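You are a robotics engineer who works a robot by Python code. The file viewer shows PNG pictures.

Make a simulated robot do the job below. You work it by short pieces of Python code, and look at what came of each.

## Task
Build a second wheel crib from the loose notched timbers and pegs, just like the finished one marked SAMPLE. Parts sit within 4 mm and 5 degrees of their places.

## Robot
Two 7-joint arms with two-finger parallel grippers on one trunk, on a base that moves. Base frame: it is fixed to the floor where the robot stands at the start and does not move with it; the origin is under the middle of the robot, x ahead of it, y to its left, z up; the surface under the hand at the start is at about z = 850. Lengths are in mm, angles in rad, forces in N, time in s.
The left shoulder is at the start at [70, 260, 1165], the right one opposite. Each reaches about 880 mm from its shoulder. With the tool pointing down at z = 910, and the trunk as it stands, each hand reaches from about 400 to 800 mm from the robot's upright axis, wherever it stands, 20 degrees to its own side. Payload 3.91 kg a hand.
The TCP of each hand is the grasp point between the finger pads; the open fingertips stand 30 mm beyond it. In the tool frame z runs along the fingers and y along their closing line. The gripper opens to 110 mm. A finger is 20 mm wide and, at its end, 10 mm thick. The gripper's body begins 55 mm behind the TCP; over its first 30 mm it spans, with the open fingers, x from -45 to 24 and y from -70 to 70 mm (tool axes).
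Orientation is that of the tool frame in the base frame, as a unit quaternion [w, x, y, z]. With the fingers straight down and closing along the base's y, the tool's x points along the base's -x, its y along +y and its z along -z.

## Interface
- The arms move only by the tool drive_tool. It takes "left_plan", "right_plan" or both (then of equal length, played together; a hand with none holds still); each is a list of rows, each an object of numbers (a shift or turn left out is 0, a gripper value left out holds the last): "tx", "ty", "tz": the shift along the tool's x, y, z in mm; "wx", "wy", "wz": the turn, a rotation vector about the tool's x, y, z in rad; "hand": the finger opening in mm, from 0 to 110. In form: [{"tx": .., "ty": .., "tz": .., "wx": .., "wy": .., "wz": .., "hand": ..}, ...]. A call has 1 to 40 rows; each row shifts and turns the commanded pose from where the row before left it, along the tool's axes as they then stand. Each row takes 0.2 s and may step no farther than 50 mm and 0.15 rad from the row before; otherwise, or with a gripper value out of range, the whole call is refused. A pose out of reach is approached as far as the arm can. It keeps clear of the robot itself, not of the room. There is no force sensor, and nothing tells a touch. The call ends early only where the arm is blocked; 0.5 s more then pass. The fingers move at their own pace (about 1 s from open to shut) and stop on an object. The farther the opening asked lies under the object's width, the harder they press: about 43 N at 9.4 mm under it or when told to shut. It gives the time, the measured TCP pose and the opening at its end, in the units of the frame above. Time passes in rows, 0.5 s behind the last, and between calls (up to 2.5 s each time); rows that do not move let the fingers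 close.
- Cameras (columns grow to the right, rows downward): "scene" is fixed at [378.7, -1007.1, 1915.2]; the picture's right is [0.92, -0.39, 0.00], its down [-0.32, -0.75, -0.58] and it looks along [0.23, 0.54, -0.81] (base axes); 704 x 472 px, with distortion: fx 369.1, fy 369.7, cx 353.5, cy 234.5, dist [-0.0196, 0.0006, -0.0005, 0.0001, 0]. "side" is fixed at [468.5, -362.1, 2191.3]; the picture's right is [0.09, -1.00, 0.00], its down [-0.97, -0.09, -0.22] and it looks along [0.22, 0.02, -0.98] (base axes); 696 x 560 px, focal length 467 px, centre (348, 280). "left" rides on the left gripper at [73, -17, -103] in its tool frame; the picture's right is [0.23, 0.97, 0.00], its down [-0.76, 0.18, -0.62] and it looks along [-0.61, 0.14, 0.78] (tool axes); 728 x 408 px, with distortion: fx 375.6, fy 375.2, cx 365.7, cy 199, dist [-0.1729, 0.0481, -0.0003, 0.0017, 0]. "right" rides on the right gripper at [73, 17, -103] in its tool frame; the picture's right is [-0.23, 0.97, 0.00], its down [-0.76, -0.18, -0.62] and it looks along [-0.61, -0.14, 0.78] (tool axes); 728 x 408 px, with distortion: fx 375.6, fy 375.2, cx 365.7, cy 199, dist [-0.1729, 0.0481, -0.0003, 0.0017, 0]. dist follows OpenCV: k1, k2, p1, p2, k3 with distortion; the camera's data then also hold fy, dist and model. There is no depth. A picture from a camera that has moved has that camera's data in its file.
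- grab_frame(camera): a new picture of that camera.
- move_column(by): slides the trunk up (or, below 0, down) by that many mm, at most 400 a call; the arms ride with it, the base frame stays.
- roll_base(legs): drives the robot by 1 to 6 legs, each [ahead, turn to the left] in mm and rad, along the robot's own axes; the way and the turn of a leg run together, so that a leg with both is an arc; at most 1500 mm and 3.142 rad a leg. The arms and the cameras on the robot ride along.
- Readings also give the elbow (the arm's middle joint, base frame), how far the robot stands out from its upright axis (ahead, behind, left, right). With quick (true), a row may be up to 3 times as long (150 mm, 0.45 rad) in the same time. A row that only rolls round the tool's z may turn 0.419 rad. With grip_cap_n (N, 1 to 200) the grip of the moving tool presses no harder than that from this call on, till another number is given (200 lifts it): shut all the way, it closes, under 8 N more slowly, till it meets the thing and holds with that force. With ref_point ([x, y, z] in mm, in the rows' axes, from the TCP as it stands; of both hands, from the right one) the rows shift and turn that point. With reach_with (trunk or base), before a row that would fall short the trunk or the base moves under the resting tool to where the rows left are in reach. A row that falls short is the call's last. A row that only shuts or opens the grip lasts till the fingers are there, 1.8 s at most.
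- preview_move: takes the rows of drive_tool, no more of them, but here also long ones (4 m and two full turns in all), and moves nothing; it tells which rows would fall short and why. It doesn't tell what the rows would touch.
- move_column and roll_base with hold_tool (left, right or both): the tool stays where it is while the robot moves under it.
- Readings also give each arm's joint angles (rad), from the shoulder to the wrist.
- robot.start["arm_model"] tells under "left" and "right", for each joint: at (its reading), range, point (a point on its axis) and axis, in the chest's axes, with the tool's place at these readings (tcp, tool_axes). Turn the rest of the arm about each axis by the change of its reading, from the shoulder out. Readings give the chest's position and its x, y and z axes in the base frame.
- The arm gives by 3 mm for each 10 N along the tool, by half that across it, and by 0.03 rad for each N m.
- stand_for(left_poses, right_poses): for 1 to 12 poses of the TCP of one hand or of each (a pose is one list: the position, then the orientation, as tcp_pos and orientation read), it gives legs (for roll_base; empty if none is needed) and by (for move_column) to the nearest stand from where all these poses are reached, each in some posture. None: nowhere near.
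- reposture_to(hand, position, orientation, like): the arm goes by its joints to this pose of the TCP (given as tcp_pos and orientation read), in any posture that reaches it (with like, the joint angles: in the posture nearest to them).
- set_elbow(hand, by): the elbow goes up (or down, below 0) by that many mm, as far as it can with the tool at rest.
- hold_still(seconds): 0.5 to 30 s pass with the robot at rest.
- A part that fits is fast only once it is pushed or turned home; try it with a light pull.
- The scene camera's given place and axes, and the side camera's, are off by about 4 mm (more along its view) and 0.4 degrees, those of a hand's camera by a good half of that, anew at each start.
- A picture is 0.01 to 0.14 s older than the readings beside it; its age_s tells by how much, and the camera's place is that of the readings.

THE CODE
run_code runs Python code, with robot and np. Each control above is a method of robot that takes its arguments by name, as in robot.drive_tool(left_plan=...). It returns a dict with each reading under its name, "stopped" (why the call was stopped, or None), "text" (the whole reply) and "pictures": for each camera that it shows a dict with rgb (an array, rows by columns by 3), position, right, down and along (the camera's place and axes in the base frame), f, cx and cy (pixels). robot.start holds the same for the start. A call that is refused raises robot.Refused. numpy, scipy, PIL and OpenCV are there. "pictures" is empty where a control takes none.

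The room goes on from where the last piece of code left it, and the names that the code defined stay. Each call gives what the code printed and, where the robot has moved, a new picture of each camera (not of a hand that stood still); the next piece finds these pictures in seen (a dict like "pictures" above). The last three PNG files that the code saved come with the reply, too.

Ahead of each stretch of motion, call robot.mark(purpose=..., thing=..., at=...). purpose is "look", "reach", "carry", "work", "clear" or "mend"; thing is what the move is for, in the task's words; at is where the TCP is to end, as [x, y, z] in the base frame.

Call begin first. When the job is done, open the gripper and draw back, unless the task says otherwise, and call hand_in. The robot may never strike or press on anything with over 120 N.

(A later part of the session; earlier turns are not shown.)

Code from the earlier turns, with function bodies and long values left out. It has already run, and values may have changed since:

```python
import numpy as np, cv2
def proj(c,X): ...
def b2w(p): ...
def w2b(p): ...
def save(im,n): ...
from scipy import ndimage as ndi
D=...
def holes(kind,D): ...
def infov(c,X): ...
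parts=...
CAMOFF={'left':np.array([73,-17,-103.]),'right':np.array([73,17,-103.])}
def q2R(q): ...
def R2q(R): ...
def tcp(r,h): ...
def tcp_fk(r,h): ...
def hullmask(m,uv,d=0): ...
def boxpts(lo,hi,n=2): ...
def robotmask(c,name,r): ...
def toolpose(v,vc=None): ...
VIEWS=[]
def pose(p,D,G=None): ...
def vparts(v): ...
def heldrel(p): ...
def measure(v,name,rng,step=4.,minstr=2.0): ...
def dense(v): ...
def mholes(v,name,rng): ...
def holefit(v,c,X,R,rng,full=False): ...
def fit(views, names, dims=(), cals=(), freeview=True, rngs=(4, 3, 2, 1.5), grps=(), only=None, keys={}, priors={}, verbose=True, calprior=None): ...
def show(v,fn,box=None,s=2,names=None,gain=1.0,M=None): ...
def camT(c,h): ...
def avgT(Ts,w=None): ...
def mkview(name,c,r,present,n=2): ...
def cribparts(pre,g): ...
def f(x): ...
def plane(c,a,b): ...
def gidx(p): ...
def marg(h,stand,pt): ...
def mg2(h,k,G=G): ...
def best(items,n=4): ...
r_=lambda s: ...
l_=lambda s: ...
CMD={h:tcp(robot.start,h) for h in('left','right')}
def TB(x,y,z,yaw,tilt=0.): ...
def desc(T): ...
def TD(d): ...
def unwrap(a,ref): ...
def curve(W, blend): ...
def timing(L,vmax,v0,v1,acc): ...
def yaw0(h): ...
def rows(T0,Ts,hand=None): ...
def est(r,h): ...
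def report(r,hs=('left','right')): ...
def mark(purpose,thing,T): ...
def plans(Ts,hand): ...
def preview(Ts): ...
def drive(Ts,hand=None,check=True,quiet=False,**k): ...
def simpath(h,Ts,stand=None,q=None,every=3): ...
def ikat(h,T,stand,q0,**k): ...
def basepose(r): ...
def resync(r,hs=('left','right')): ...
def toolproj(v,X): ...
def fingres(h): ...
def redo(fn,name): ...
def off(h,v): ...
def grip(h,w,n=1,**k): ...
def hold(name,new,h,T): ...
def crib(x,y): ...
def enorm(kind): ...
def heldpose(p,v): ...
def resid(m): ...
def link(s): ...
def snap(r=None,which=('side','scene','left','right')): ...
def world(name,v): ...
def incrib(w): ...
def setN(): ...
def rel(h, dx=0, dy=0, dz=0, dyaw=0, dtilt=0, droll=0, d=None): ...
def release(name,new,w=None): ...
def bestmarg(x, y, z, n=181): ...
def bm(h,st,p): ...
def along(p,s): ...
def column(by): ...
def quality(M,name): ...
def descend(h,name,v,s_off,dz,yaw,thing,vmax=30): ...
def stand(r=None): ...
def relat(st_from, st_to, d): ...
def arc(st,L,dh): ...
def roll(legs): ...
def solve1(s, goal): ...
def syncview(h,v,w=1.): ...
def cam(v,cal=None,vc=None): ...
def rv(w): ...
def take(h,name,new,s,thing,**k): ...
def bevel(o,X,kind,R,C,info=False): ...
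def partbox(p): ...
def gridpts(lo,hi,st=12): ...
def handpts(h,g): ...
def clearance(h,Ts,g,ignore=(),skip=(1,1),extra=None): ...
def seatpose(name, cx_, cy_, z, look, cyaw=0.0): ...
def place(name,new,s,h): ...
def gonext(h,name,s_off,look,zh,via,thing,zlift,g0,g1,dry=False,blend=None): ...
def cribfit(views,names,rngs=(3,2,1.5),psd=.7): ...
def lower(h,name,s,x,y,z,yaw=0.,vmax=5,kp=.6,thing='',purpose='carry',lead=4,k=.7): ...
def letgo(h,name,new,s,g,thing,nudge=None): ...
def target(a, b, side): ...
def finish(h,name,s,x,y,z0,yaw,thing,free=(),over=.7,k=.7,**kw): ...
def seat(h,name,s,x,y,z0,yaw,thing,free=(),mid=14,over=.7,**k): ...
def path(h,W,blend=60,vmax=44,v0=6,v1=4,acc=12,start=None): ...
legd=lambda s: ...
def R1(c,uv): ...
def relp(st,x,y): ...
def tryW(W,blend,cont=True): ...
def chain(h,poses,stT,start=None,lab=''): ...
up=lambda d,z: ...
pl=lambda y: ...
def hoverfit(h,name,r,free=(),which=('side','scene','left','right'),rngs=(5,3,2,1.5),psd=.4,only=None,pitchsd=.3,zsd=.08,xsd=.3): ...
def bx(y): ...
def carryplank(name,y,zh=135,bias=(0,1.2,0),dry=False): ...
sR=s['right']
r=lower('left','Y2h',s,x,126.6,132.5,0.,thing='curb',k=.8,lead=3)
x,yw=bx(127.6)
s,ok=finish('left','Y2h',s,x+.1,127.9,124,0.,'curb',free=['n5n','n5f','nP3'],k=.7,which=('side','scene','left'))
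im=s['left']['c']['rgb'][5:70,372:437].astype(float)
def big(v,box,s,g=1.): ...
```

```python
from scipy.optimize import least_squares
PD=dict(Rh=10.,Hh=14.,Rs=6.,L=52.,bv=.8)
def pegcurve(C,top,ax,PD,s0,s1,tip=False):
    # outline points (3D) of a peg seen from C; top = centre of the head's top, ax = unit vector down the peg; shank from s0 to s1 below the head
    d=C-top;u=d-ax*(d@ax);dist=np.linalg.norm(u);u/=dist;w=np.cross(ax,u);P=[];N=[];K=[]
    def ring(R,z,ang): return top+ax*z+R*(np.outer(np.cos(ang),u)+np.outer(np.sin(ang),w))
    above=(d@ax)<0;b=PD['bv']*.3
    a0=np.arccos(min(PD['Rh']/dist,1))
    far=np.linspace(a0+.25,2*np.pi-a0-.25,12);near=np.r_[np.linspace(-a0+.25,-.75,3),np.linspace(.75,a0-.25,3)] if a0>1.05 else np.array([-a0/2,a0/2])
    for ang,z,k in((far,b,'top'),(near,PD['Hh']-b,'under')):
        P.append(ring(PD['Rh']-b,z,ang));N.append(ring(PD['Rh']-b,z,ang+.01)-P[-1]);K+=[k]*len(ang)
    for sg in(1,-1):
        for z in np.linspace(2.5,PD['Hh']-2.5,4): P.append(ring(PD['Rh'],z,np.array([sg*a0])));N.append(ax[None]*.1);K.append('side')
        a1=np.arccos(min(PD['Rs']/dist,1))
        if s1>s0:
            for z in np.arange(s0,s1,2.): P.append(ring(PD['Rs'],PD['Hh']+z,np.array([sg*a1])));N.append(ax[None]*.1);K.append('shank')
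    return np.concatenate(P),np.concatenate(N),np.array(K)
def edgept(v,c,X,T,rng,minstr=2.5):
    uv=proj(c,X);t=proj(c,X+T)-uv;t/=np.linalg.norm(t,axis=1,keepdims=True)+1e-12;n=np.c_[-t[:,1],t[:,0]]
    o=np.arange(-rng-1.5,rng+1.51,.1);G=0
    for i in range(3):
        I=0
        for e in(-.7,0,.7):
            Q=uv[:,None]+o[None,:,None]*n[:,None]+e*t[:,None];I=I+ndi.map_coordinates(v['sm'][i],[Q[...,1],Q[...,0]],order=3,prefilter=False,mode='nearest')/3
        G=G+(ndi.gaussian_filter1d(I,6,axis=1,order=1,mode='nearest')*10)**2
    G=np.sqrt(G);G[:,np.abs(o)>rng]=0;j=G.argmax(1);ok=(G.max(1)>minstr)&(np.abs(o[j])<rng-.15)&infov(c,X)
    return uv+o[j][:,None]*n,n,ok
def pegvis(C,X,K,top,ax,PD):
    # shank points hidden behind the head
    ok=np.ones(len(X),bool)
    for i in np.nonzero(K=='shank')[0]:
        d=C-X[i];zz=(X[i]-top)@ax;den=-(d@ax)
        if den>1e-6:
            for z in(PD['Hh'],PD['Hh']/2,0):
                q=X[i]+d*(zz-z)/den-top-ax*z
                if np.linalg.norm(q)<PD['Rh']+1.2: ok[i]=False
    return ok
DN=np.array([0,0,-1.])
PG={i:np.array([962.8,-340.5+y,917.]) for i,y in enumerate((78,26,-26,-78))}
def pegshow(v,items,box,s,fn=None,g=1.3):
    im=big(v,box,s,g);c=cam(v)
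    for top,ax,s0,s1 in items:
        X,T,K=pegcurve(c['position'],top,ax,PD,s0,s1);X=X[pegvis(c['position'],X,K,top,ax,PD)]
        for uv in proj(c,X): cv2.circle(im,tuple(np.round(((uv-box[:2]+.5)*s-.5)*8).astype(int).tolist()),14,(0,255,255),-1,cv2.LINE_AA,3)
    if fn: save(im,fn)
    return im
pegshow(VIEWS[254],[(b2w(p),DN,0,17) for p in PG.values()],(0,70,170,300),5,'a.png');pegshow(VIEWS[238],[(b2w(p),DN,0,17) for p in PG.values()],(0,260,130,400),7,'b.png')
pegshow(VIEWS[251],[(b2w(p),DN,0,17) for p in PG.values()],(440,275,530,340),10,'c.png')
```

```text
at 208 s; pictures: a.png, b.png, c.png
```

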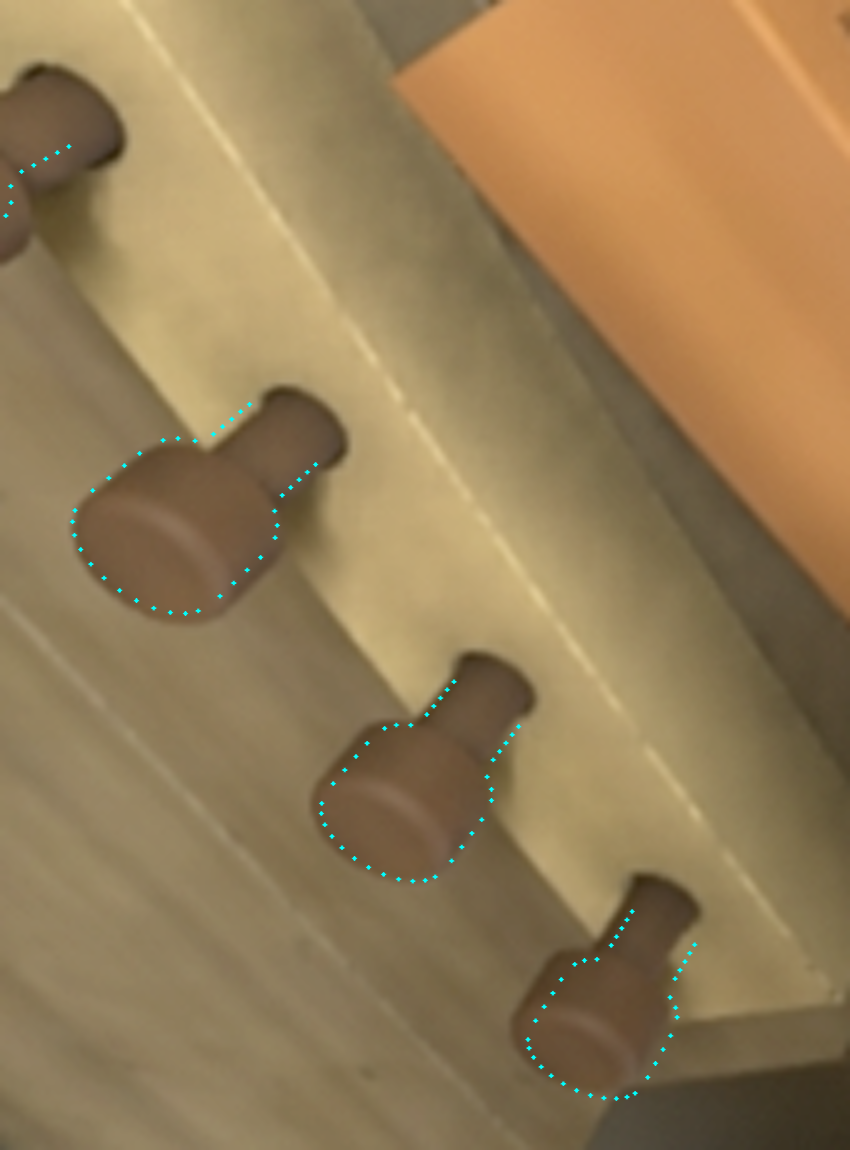

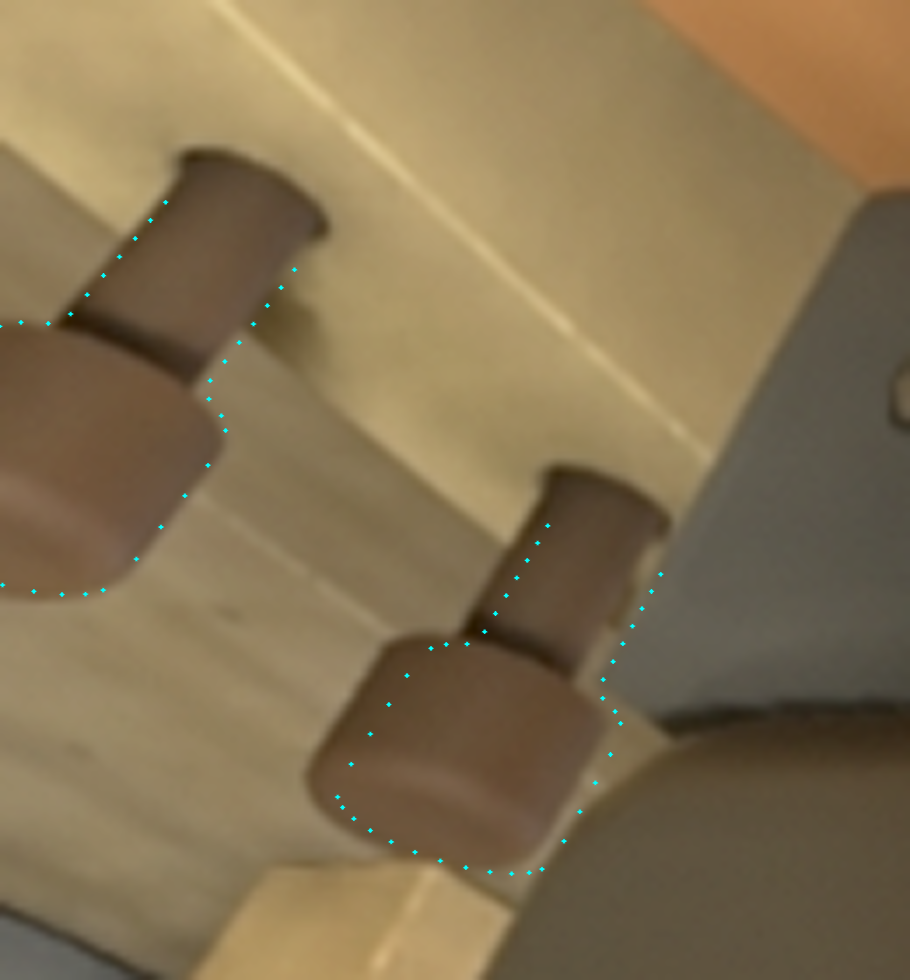

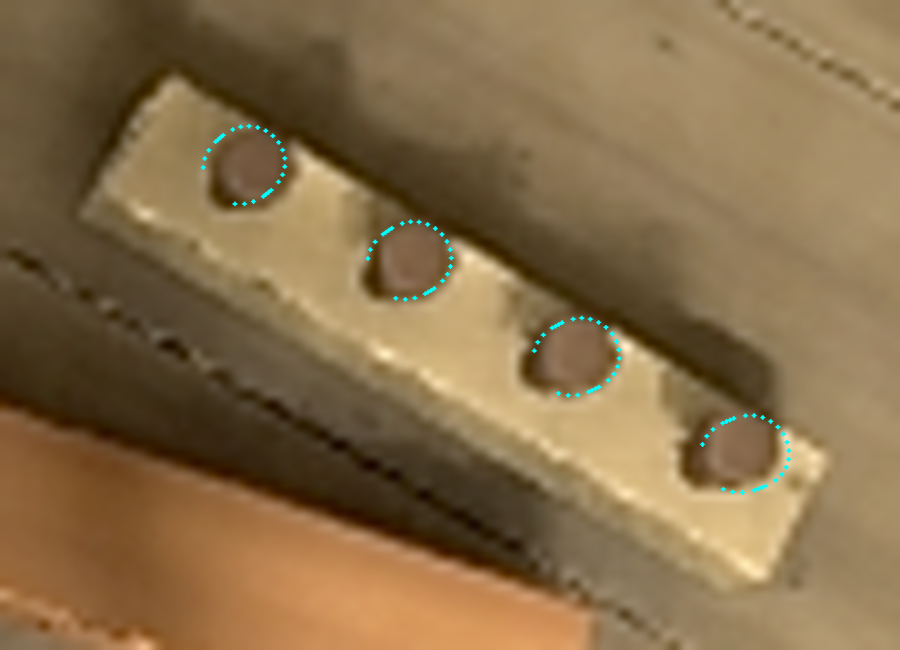

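```python
def pegfit(views,ids,dims=('Rh','Hh','Rs'),rngs=(3,2,1.5),s1=16,fz=True,psd=3.):
    for rng in rngs:
        M=[]
        for v in views:
            c=cam(v)
            for i in ids:
                top=b2w(PG[i]);X,T,K=pegcurve(c['position'],top,DN,PD,0,s1);uv,n,ok=edgept(v,c,X,T,rng if v['name'] in CAMOFF else 1.2);ok&=pegvis(c['position'],X,K,top,DN,PD)
                if v['name'] not in CAMOFF: ok&=(K=='top')|(K=='side')
                if ok.sum()>3: M.append((v,c,i,uv,n,ok))
        x0=np.r_[np.concatenate([PG[i][:2] for i in ids]),PG[ids[0]][2],[PD[k] for k in dims]]
        def f(x):
            P=dict(PD,**{k:x[2*len(ids)+1+j] for j,k in enumerate(dims)});out=[]
            for v,c,i,uv,n,ok in M:
                j=ids.index(i);X,T,K=pegcurve(c['position'],b2w([x[2*j],x[2*j+1],x[2*len(ids)]]),DN,P,0,s1)
                out.append((((proj(c,X)-uv)*n).sum(1))[ok] if len(X)==len(uv) else np.zeros(ok.sum()))
            return np.r_[np.concatenate(out),(x-x0)*.3/np.r_[[psd]*(2*len(ids)),3 if fz else .05,[3]*len(dims)]]
        R_=least_squares(f,x0,loss='soft_l1',f_scale=.3,diff_step=None,x_scale=1.,jac='3-point');x=R_.x
        for j,i in enumerate(ids): PG[i]=np.r_[x[2*j:2*j+2],x[2*len(ids)]]
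        for j,k in enumerate(dims): PD[k]=x[2*len(ids)+1+j]
    print({i:PG[i] for i in ids},PD,'res',np.median(np.abs(R_.fun)),len(R_.fun))
for i,y in enumerate((75,25,-25,-75)): PG[i]=np.array([962.8,-340.5+y,917.])
pegfit([VIEWS[i] for i in (234,238,254,251,252)],[0,1,2,3])
pegshow(VIEWS[254],[(b2w(p),DN,0,17) for p in PG.values()],(0,70,170,300),5,'a.png');pegshow(VIEWS[238],[(b2w(p),DN,0,17) for p in PG.values()],(0,260,130,400),7,'b.png');
```

```text
{0: array([ 963.11, -265.28,  917.52]), 1: array([ 962.65, -315.42,  917.52]), 2: array([ 962.45, -365.48,  917.52]), 3: array([ 962.7 , -415.51,  917.52])} {'Rh': np.float64(10.877042097523113), 'Hh': np.float64(13.615897389734142), 'Rs': np.float64(5.8624228817719395), 'L': 52.0, 'bv': 0.8} res 0.191496702410239 383
at 208 s; pictures: a.png, b.png
```

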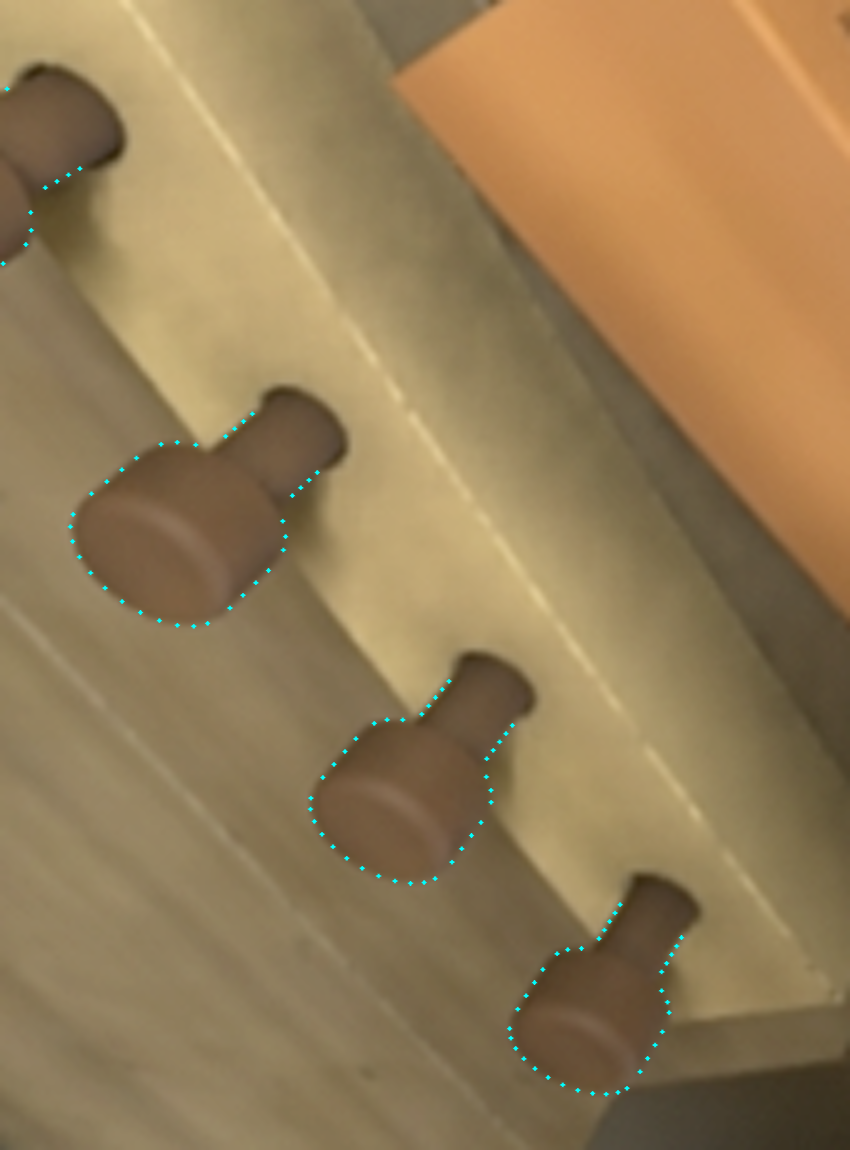

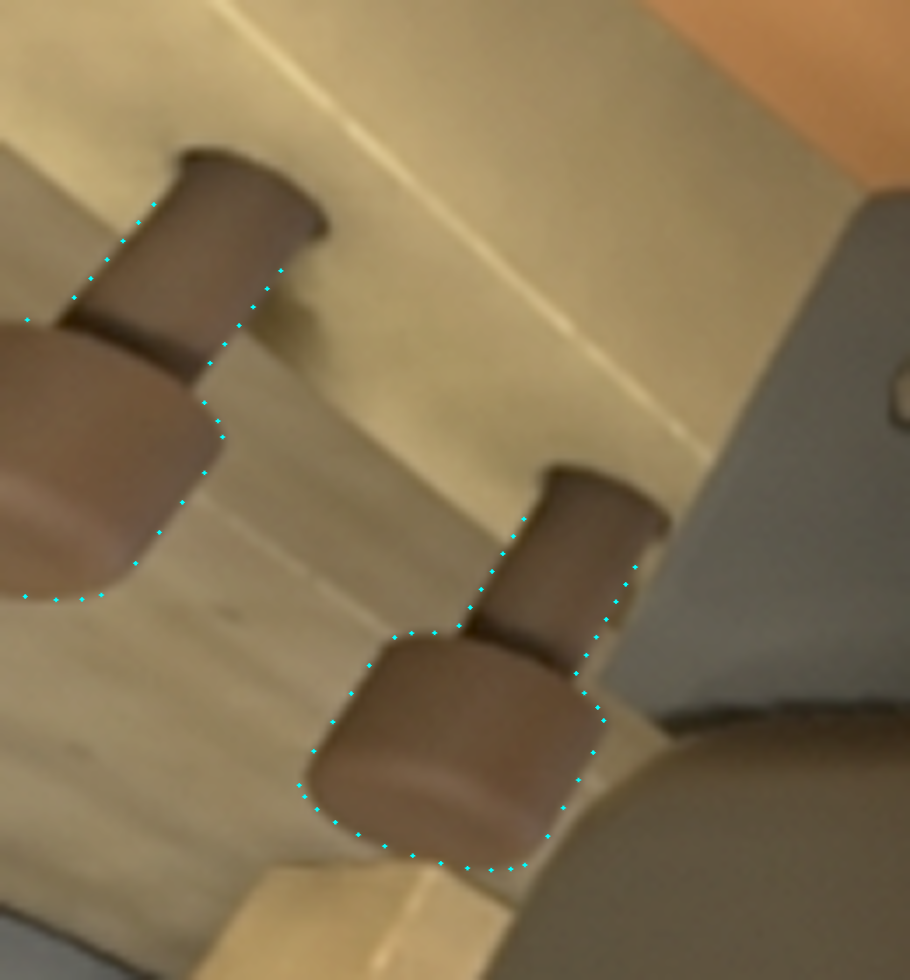

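```python
def holeview(v,name,bear,hi,box=(372,5,437,70),sc=10,lev=60,draw=True):
    x0,y0,x1,y1=box;im=v['c']['rgb'][y0:y1,x0:x1].astype(float);im=cv2.resize(np.clip((im/lev)**.6*255,0,255).astype(np.uint8),None,fx=sc,fy=sc,interpolation=cv2.INTER_CUBIC)
    c=cam(v);R,t=vparts(v)[name]['Rt'] if 'hand' in parts[name] else pose(parts[name],D);a=np.linspace(0,2*np.pi,40,endpoint=False);ci=np.c_[np.cos(a),np.sin(a),0*a]*D['hr']
    Hc=holes('curb',D);Rb,tb=pose(parts[bear],D);Hb=holes('bearer',D)@Rb.T+tb;Hw=Hc@R.T+t
    d=np.linalg.norm(Hw[:,None]-Hb[None],axis=2);i,j=np.unravel_index(d.argmin(),d.shape)
    for X,col in (((Hc[i]+ci)@R.T+t,(0,255,255)),((Hc[i]*[1,1,0]+[0,0,5]+ci)@R.T+t,(0,255,0)),(Hb[j]+ci@Rb.T,(255,0,255))):
        if draw:
            for uv in proj(c,X): cv2.circle(im,tuple(np.round(((uv-box[:2]+.5)*sc-.5)*8).astype(int).tolist()),14,col,-1,cv2.LINE_AA,3)
    return im
save(np.vstack([np.hstack([holeview(VIEWS[i],'Y2h','n5f',0,draw=dr,sc=8) for i in (253,257,260)]) for dr in (False,True)]),'a.png')
```

```text
at 208 s; pictures: a.png
```

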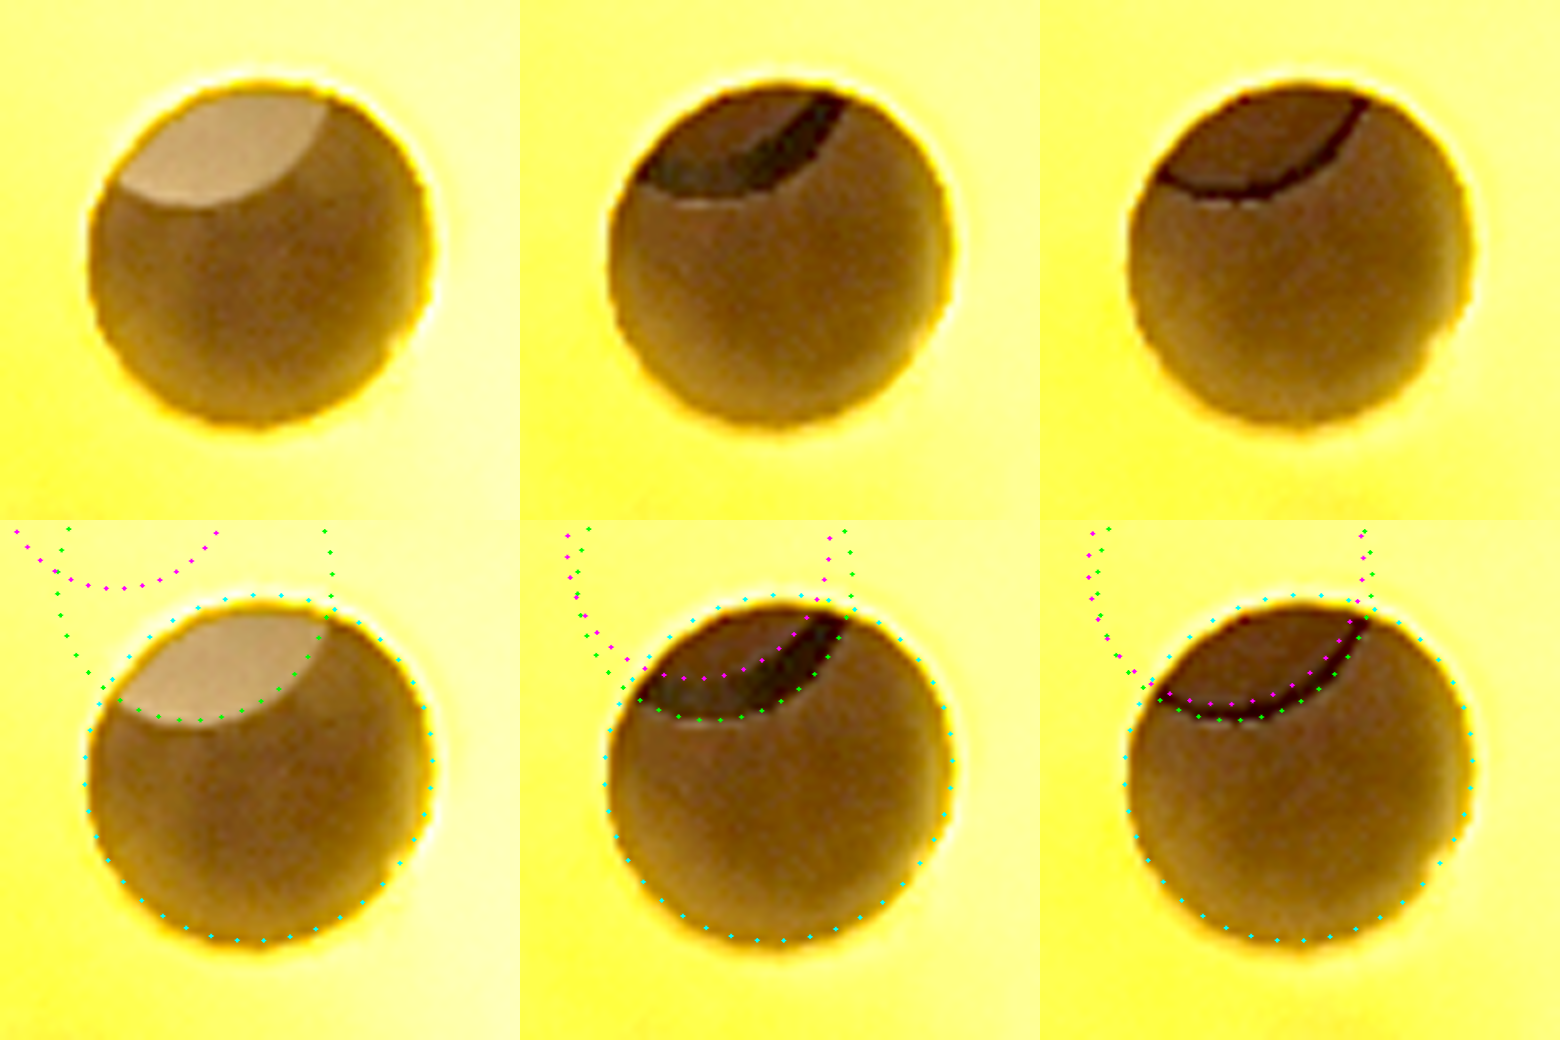

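```python
T=TD(rel('left',0.3,1.3,0.3));mark('work','curb',T);r=drive({'left':[T]})
s,M=hoverfit('left','Y2h',r,free=['n5n','n5f','nP3'],psd=.25,rngs=(3,2,1.5),which=('side','scene','left'))
save(np.hstack([holeview(s['left'],'Y2h','n5f',0,draw=dr,sc=8) for dr in (False,True)]),'a.png')
```

```text
t 208.6 stopped None base [367.7 347.6] -6.14 chest z 1381.4
left cmd [ 758.45  440.31 1024.98 -178.35    0.16   -0.  ] gap 43.7 q [ 1.61  0.29 -2.01  2.19 -1.2  -0.21  0.42]
   read [-1.2  -0.99  2.02  0.11 -0.05  0.02] fk [ 0.39 -0.65  1.59  0.2   0.04  0.03]
p Y2h: x=42.94(0.23) y=0.23(0.05) z=-53.14(0.08) yaw=-0.04(0.04) pitch=-0.32(0.18)
p n5n: dx=0.08(0.16) dy=0.09(0.17) yaw=90.10(0.05)
p n5f: dx=0.75(0.14) dy=0.09(0.14) yaw=89.94(0.05)
p nP3: dx=0.69(0.22) dy=-3.49(0.16) yaw=0.07(0.06)
v 263: 0.34(0.18) -0.78(0.15) -0.19(0.22) 1.12(0.85) -0.96(0.76) 1.21(0.61)
resid [(261, 'side', 590, 0.19), (262, 'scene', 567, 0.24), (263, 'left', 274, 0.3)]
held in crib [  0.04 127.72 124.61   0.13  -0.07  -0.11] (0.29, 114) off [-0.48 -1.82  1.22  0.22  0.09  0.11]
   n5n [-89.92   0.09   0.1 ] (0.17, 66)
   n5f [90.75  0.09 -0.06] (0.22, 95)
   nP3 [ 0.69 76.39  0.07] (0.34, 131)
at 209 s; pictures: scene, side, a.png
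```

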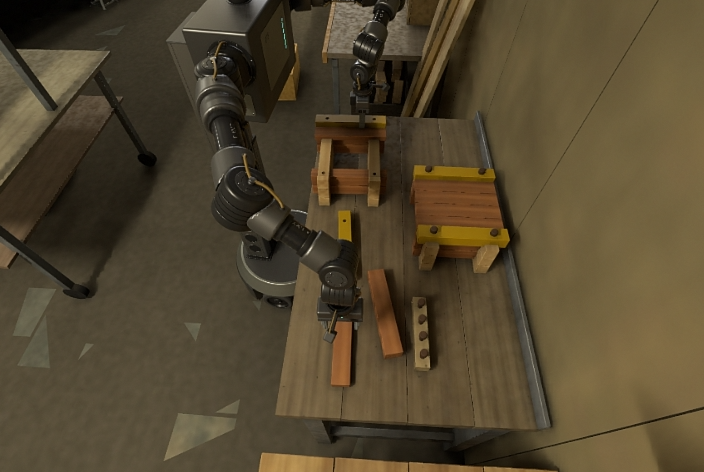

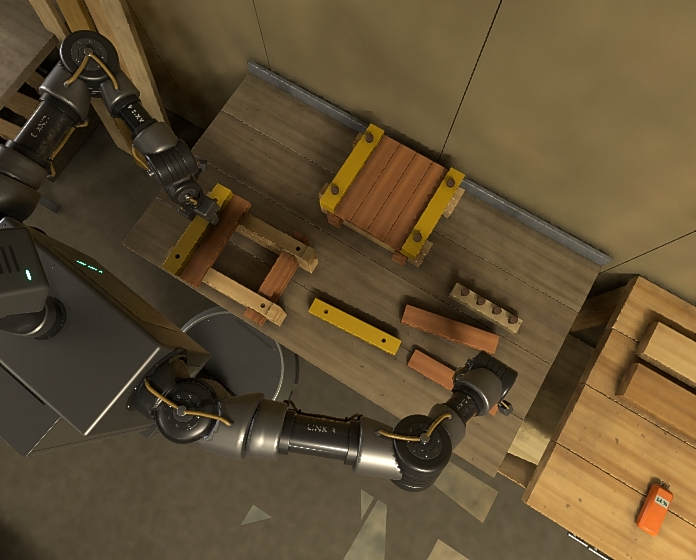

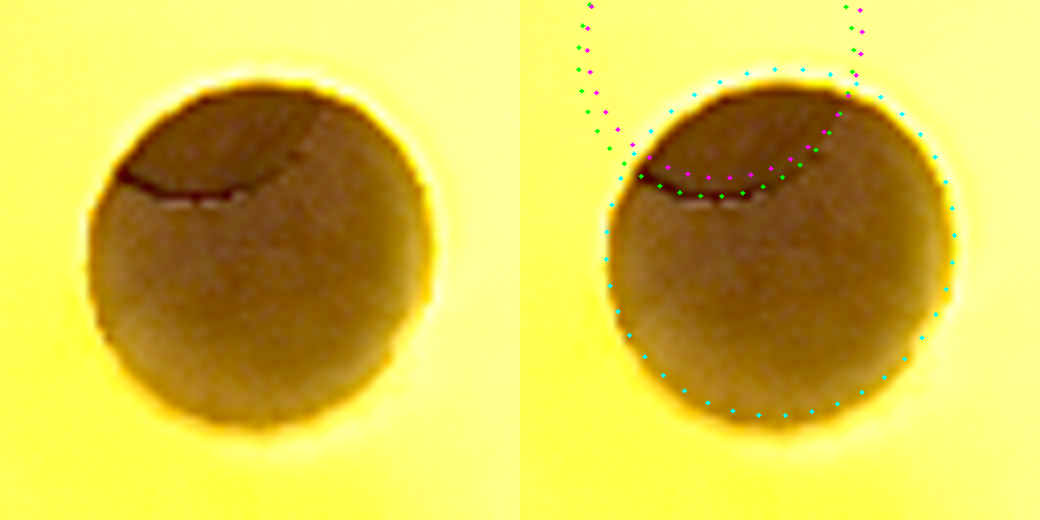

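```python
r=letgo('left','Y2h','nCl',s,60,'curb')
c=desc(CMD['left']);TL=path('left',[[c[0],c[1],1085,c[3]],[800,640,1105,c[3]+10]],blend=[(22,70)],vmax=40)
clearance('left',TL,60)
def descend2(h,name,v,s_off,dz,yaw,thing,other=None,vmax=30):
    p=parts[name];o=off(h,v);gx,gy=along(p,s_off);z=w2b(pose(p,D)[1])[2]+dz
    tg=np.array([gx,gy,z,unwrap(yaw,yaw0(h)),0,0])-o*[.8,.9,.9,1,.7,.7];c=desc(CMD[h]);mid=tg.copy();mid[2]=min(tg[2]+60,(c[2]+tg[2])/2+10)
    Ts=path(h,[mid,tg],blend=25,vmax=vmax,acc=9,v1=3);mark('reach',thing,Ts[-1])
    if other:
        n=max(len(t) for t in other.values())-len(Ts);Ts=[CMD[h]]*max(n,0)+Ts
    r=drive({h:Ts,**(other or {})});s=snap(r,(h,'side','scene'));old=dict(p)
    M=fit(list(s.values()),[name],rngs=(5,3,2,1.5),priors={(name,'x'):(p['x'],.5),(name,'y'):(p['y'],.5)})
    t=desc(toolpose(s[h]));a=np.radians(p['yaw']);d=t[:2]-[p['x'],p['y']]
    al,la=d@[np.cos(a),np.sin(a)],d@[-np.sin(a),np.cos(a)];q=quality(M,name)
    print('moved',round(p['x']-old['x'],2),round(p['y']-old['y'],2),'along',round(al,2),'lateral',round(la,2),'dz',round(t[2]-z,2),'dyaw',round((t[3]-p['yaw']+90)%180-90,2),'quality',q,'off',off(h,s[h]))
    return s,(abs(la)<2.5 and abs(al-s_off)<3 and q[0]<.7 and q[1]>60 and abs(t[2]-z)<2.5)
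h='right';s,ok=descend2(h,'P1b',sR,0,35.5,parts['P1b']['yaw'],'plank',other={'left':TL})
cribfit([s['side'],s['scene']],['nCl','nP3'])
if ok: s2=take(h,'P1b','P1bh',s,'plank');show(s2[h],'a.png')
show(s['side'],'c.png',box=(150,160,360,340),s=5)
```

```text
t 209.4 stopped None base [367.7 347.6] -6.14 chest z 1381.4
left cmd [ 758.45  440.31 1024.98 -178.35    0.16   -0.  ] gap 59.5 q [ 1.61  0.29 -2.01  2.19 -1.2  -0.22  0.42]
   read [ 0.9  -0.97  1.32  0.11 -0.05  0.02] fk [ 0.28  0.15  1.74  0.04  0.05 -0.  ]
clear nCl:5 nCl:18 nCl:40 nCl:48 nCl:64 nCl:93 nCl:122 n5f:139 n5f:147
t 211.9 stopped None base [367.7 347.5] -6.14 chest z 1379.8
right cmd [ 739.61 -362.04  881.8    91.39   -0.16    0.16] gap 72.3 q [ 1.23  1.02 -2.09  0.89 -0.79  0.32 -0.07]
   read [-1.1  -1.51  0.9  -0.3   0.18  0.1 ] fk [-3.39 -1.91  1.42 -0.4   0.2  -0.01]
left cmd [ 800.    640.   1105.   -168.35    0.      0.  ] gap 59.5 q [ 1.87  0.93 -2.04  2.28 -1.28 -0.01  0.04]
   read [ 1.4  -0.58  2.2  -0.24  0.01 -0.11] fk [ 0.43 -0.33  2.   -0.23  0.05 -0.26]
p P1b: x=736.44(0.16) y=-364.45(0.42) yaw=91.23(0.11)
v 264: -0.89(0.17) -0.59(0.13) 0.47(0.19) 0.38(1.14) 1.57(0.75) -0.60(1.01)
resid [(264, 'right', 294, 0.35), (265, 'side', 612, 0.18), (266, 'scene', 581, 0.23)]
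moved -0.34 -0.03 along -0.09 lateral -0.44 dz -0.21 dyaw -0.14 quality (0.23, 141) off [-2.73 -2.48  1.99 -0.31  0.23 -0.04]
   nCl [  0.56 127.91 124.     0.06] (0.2, 88)
   nP3 [  0.68  76.45 124.     0.06] (0.34, 98)
t 213.0 stopped None base [367.7 347.6] -6.14 chest z 1379.8
right cmd [ 739.61 -362.04  881.8    91.39   -0.16    0.16] gap 51.3 q [ 1.23  1.02 -2.09  0.89 -0.79  0.32 -0.07]
   read [-3.46 -0.1   0.9  -0.3   0.12  0.  ] fk [-3.13 -1.12  1.02 -0.3   0.25 -0.01]
held {'kind': 'plank', 'hand': 'right', 'x': 0.13251839504613244, 'y': 0.0, 'z': -35.28693528748994, 'yaw': 0.0, 'pitch': -0.07793992087095608, 'roll': 0.0} was y 0.51 yaw 0.14
p P1bh: x=0.13(0.30) y=-0.09(0.06) yaw=0.06(0.06) z=-35.30(0.16)
v 267: -0.57(0.24) -1.54(0.14) 0.54(0.27) 0.26(1.15) 1.99(0.84) 0.28(1.08)
resid [(267, 'right', 266, 0.31)]
(0.17, 77)
at 213 s; pictures: scene, right, left, side, a.png, c.png
```

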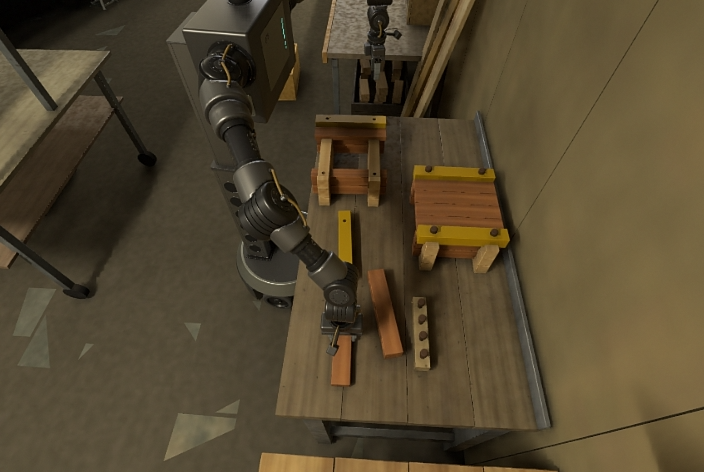

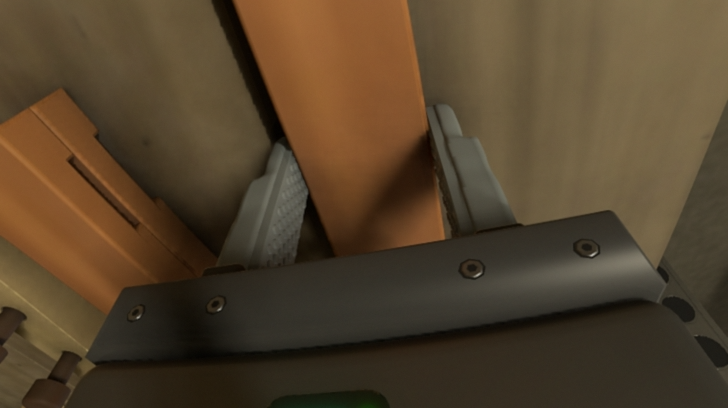

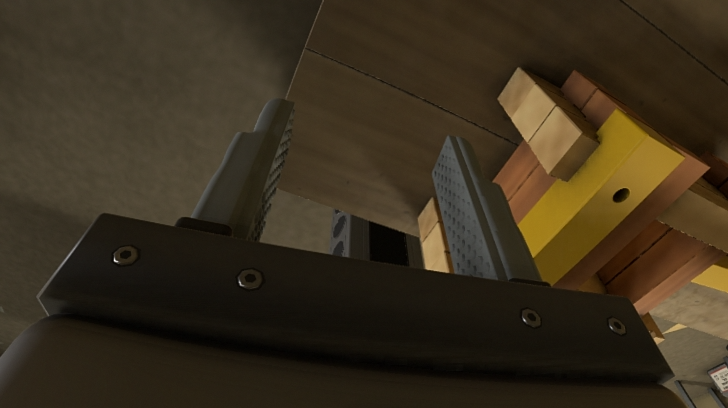

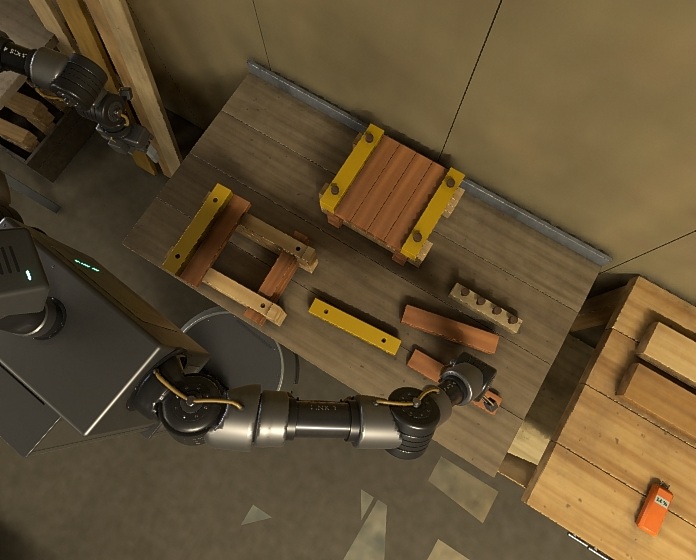

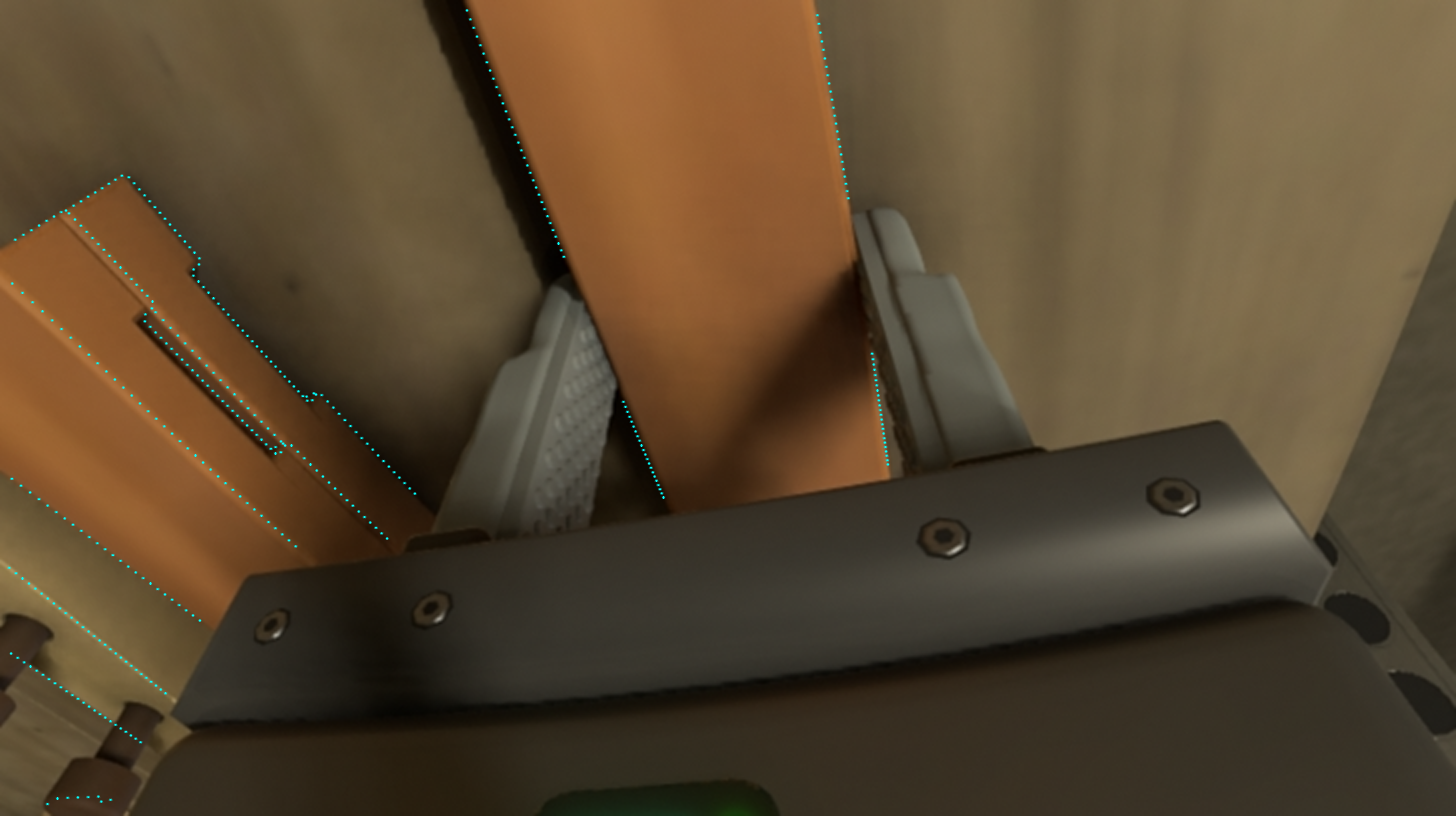

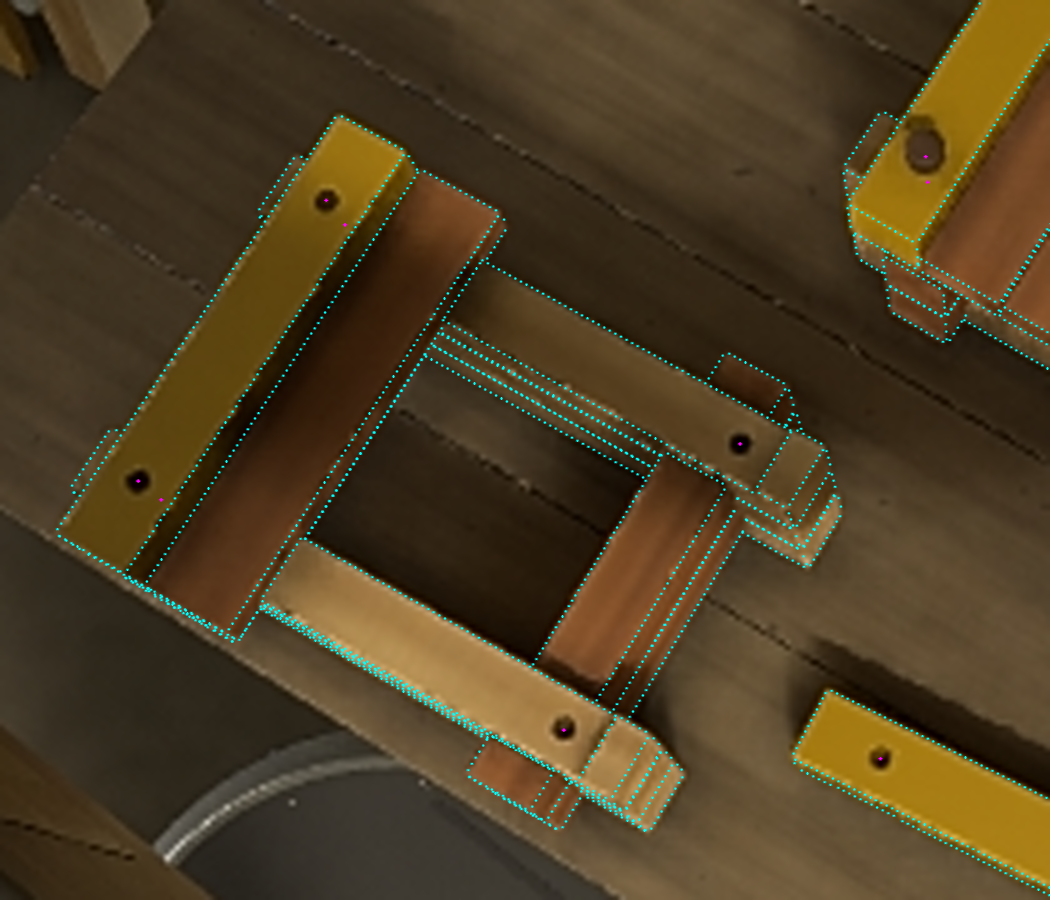

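```python
s=carryplank('P1bh',11.4,zh=143,bias=(0,0.3,0))
```

```text
21
clear Y1:41 Y1:41 Y1:48 Y1:61 Y1:77 Y1:86 P2t:96 P2t:106 P2t:115 sCr:91 sCr:74 n5n:52 n5n:39 n5n:41 n5f:41 n5f:41 n5f:41 n5f:39 n5f:31 nP3:14 nP3:5
every row is in reach
t 218.3 stopped None base [367.7 347.6] -6.14 chest z 1379.7
right cmd [ 718.96  320.95 1026.79 -178.33    0.08    0.  ] gap 51.3 q [ 1.62 -0.13 -1.97  1.96 -1.18 -0.11  0.36]
   read [ 1.8   0.43 -1.29 -0.16  0.11 -0.31] fk [ 0.72 -0.41 -0.77 -0.23  0.11 -0.22]
p P1bh: x=0.06(0.26) y=-0.11(0.06) z=-35.22(0.08) yaw=0.02(0.05) pitch=0.18(0.13)
p n5n: dx=0.09(0.17) dy=0.07(0.13) yaw=90.09(0.05)
p n5f: dx=0.65(0.12) dy=0.26(0.14) yaw=89.90(0.04)
v 270: 0.10(0.16) 0.48(0.19) -0.03(0.22) -0.15(0.62) 2.34(0.63) 0.54(0.50)
v 271: -0.04(0.22) -1.32(0.14) 0.78(0.08) 1.61(0.71) -0.81(0.88) 0.69(0.83)
resid [(268, 'side', 345, 0.16), (269, 'scene', 535, 0.22), (270, 'left', 386, 0.3), (271, 'right', 453, 0.29)]
held in crib [  1.76  10.93 142.25  -0.16   0.33   0.21] (0.28, 166) off [ 1.08 -0.63 -0.83 -0.15  0.07 -0.21]
   n5n [-89.91   0.07   0.09] (0.28, 98)
   n5f [90.65  0.26 -0.1 ] (0.16, 64)
at 218 s; pictures: scene, right, side, a.png, b.png, c.png
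```

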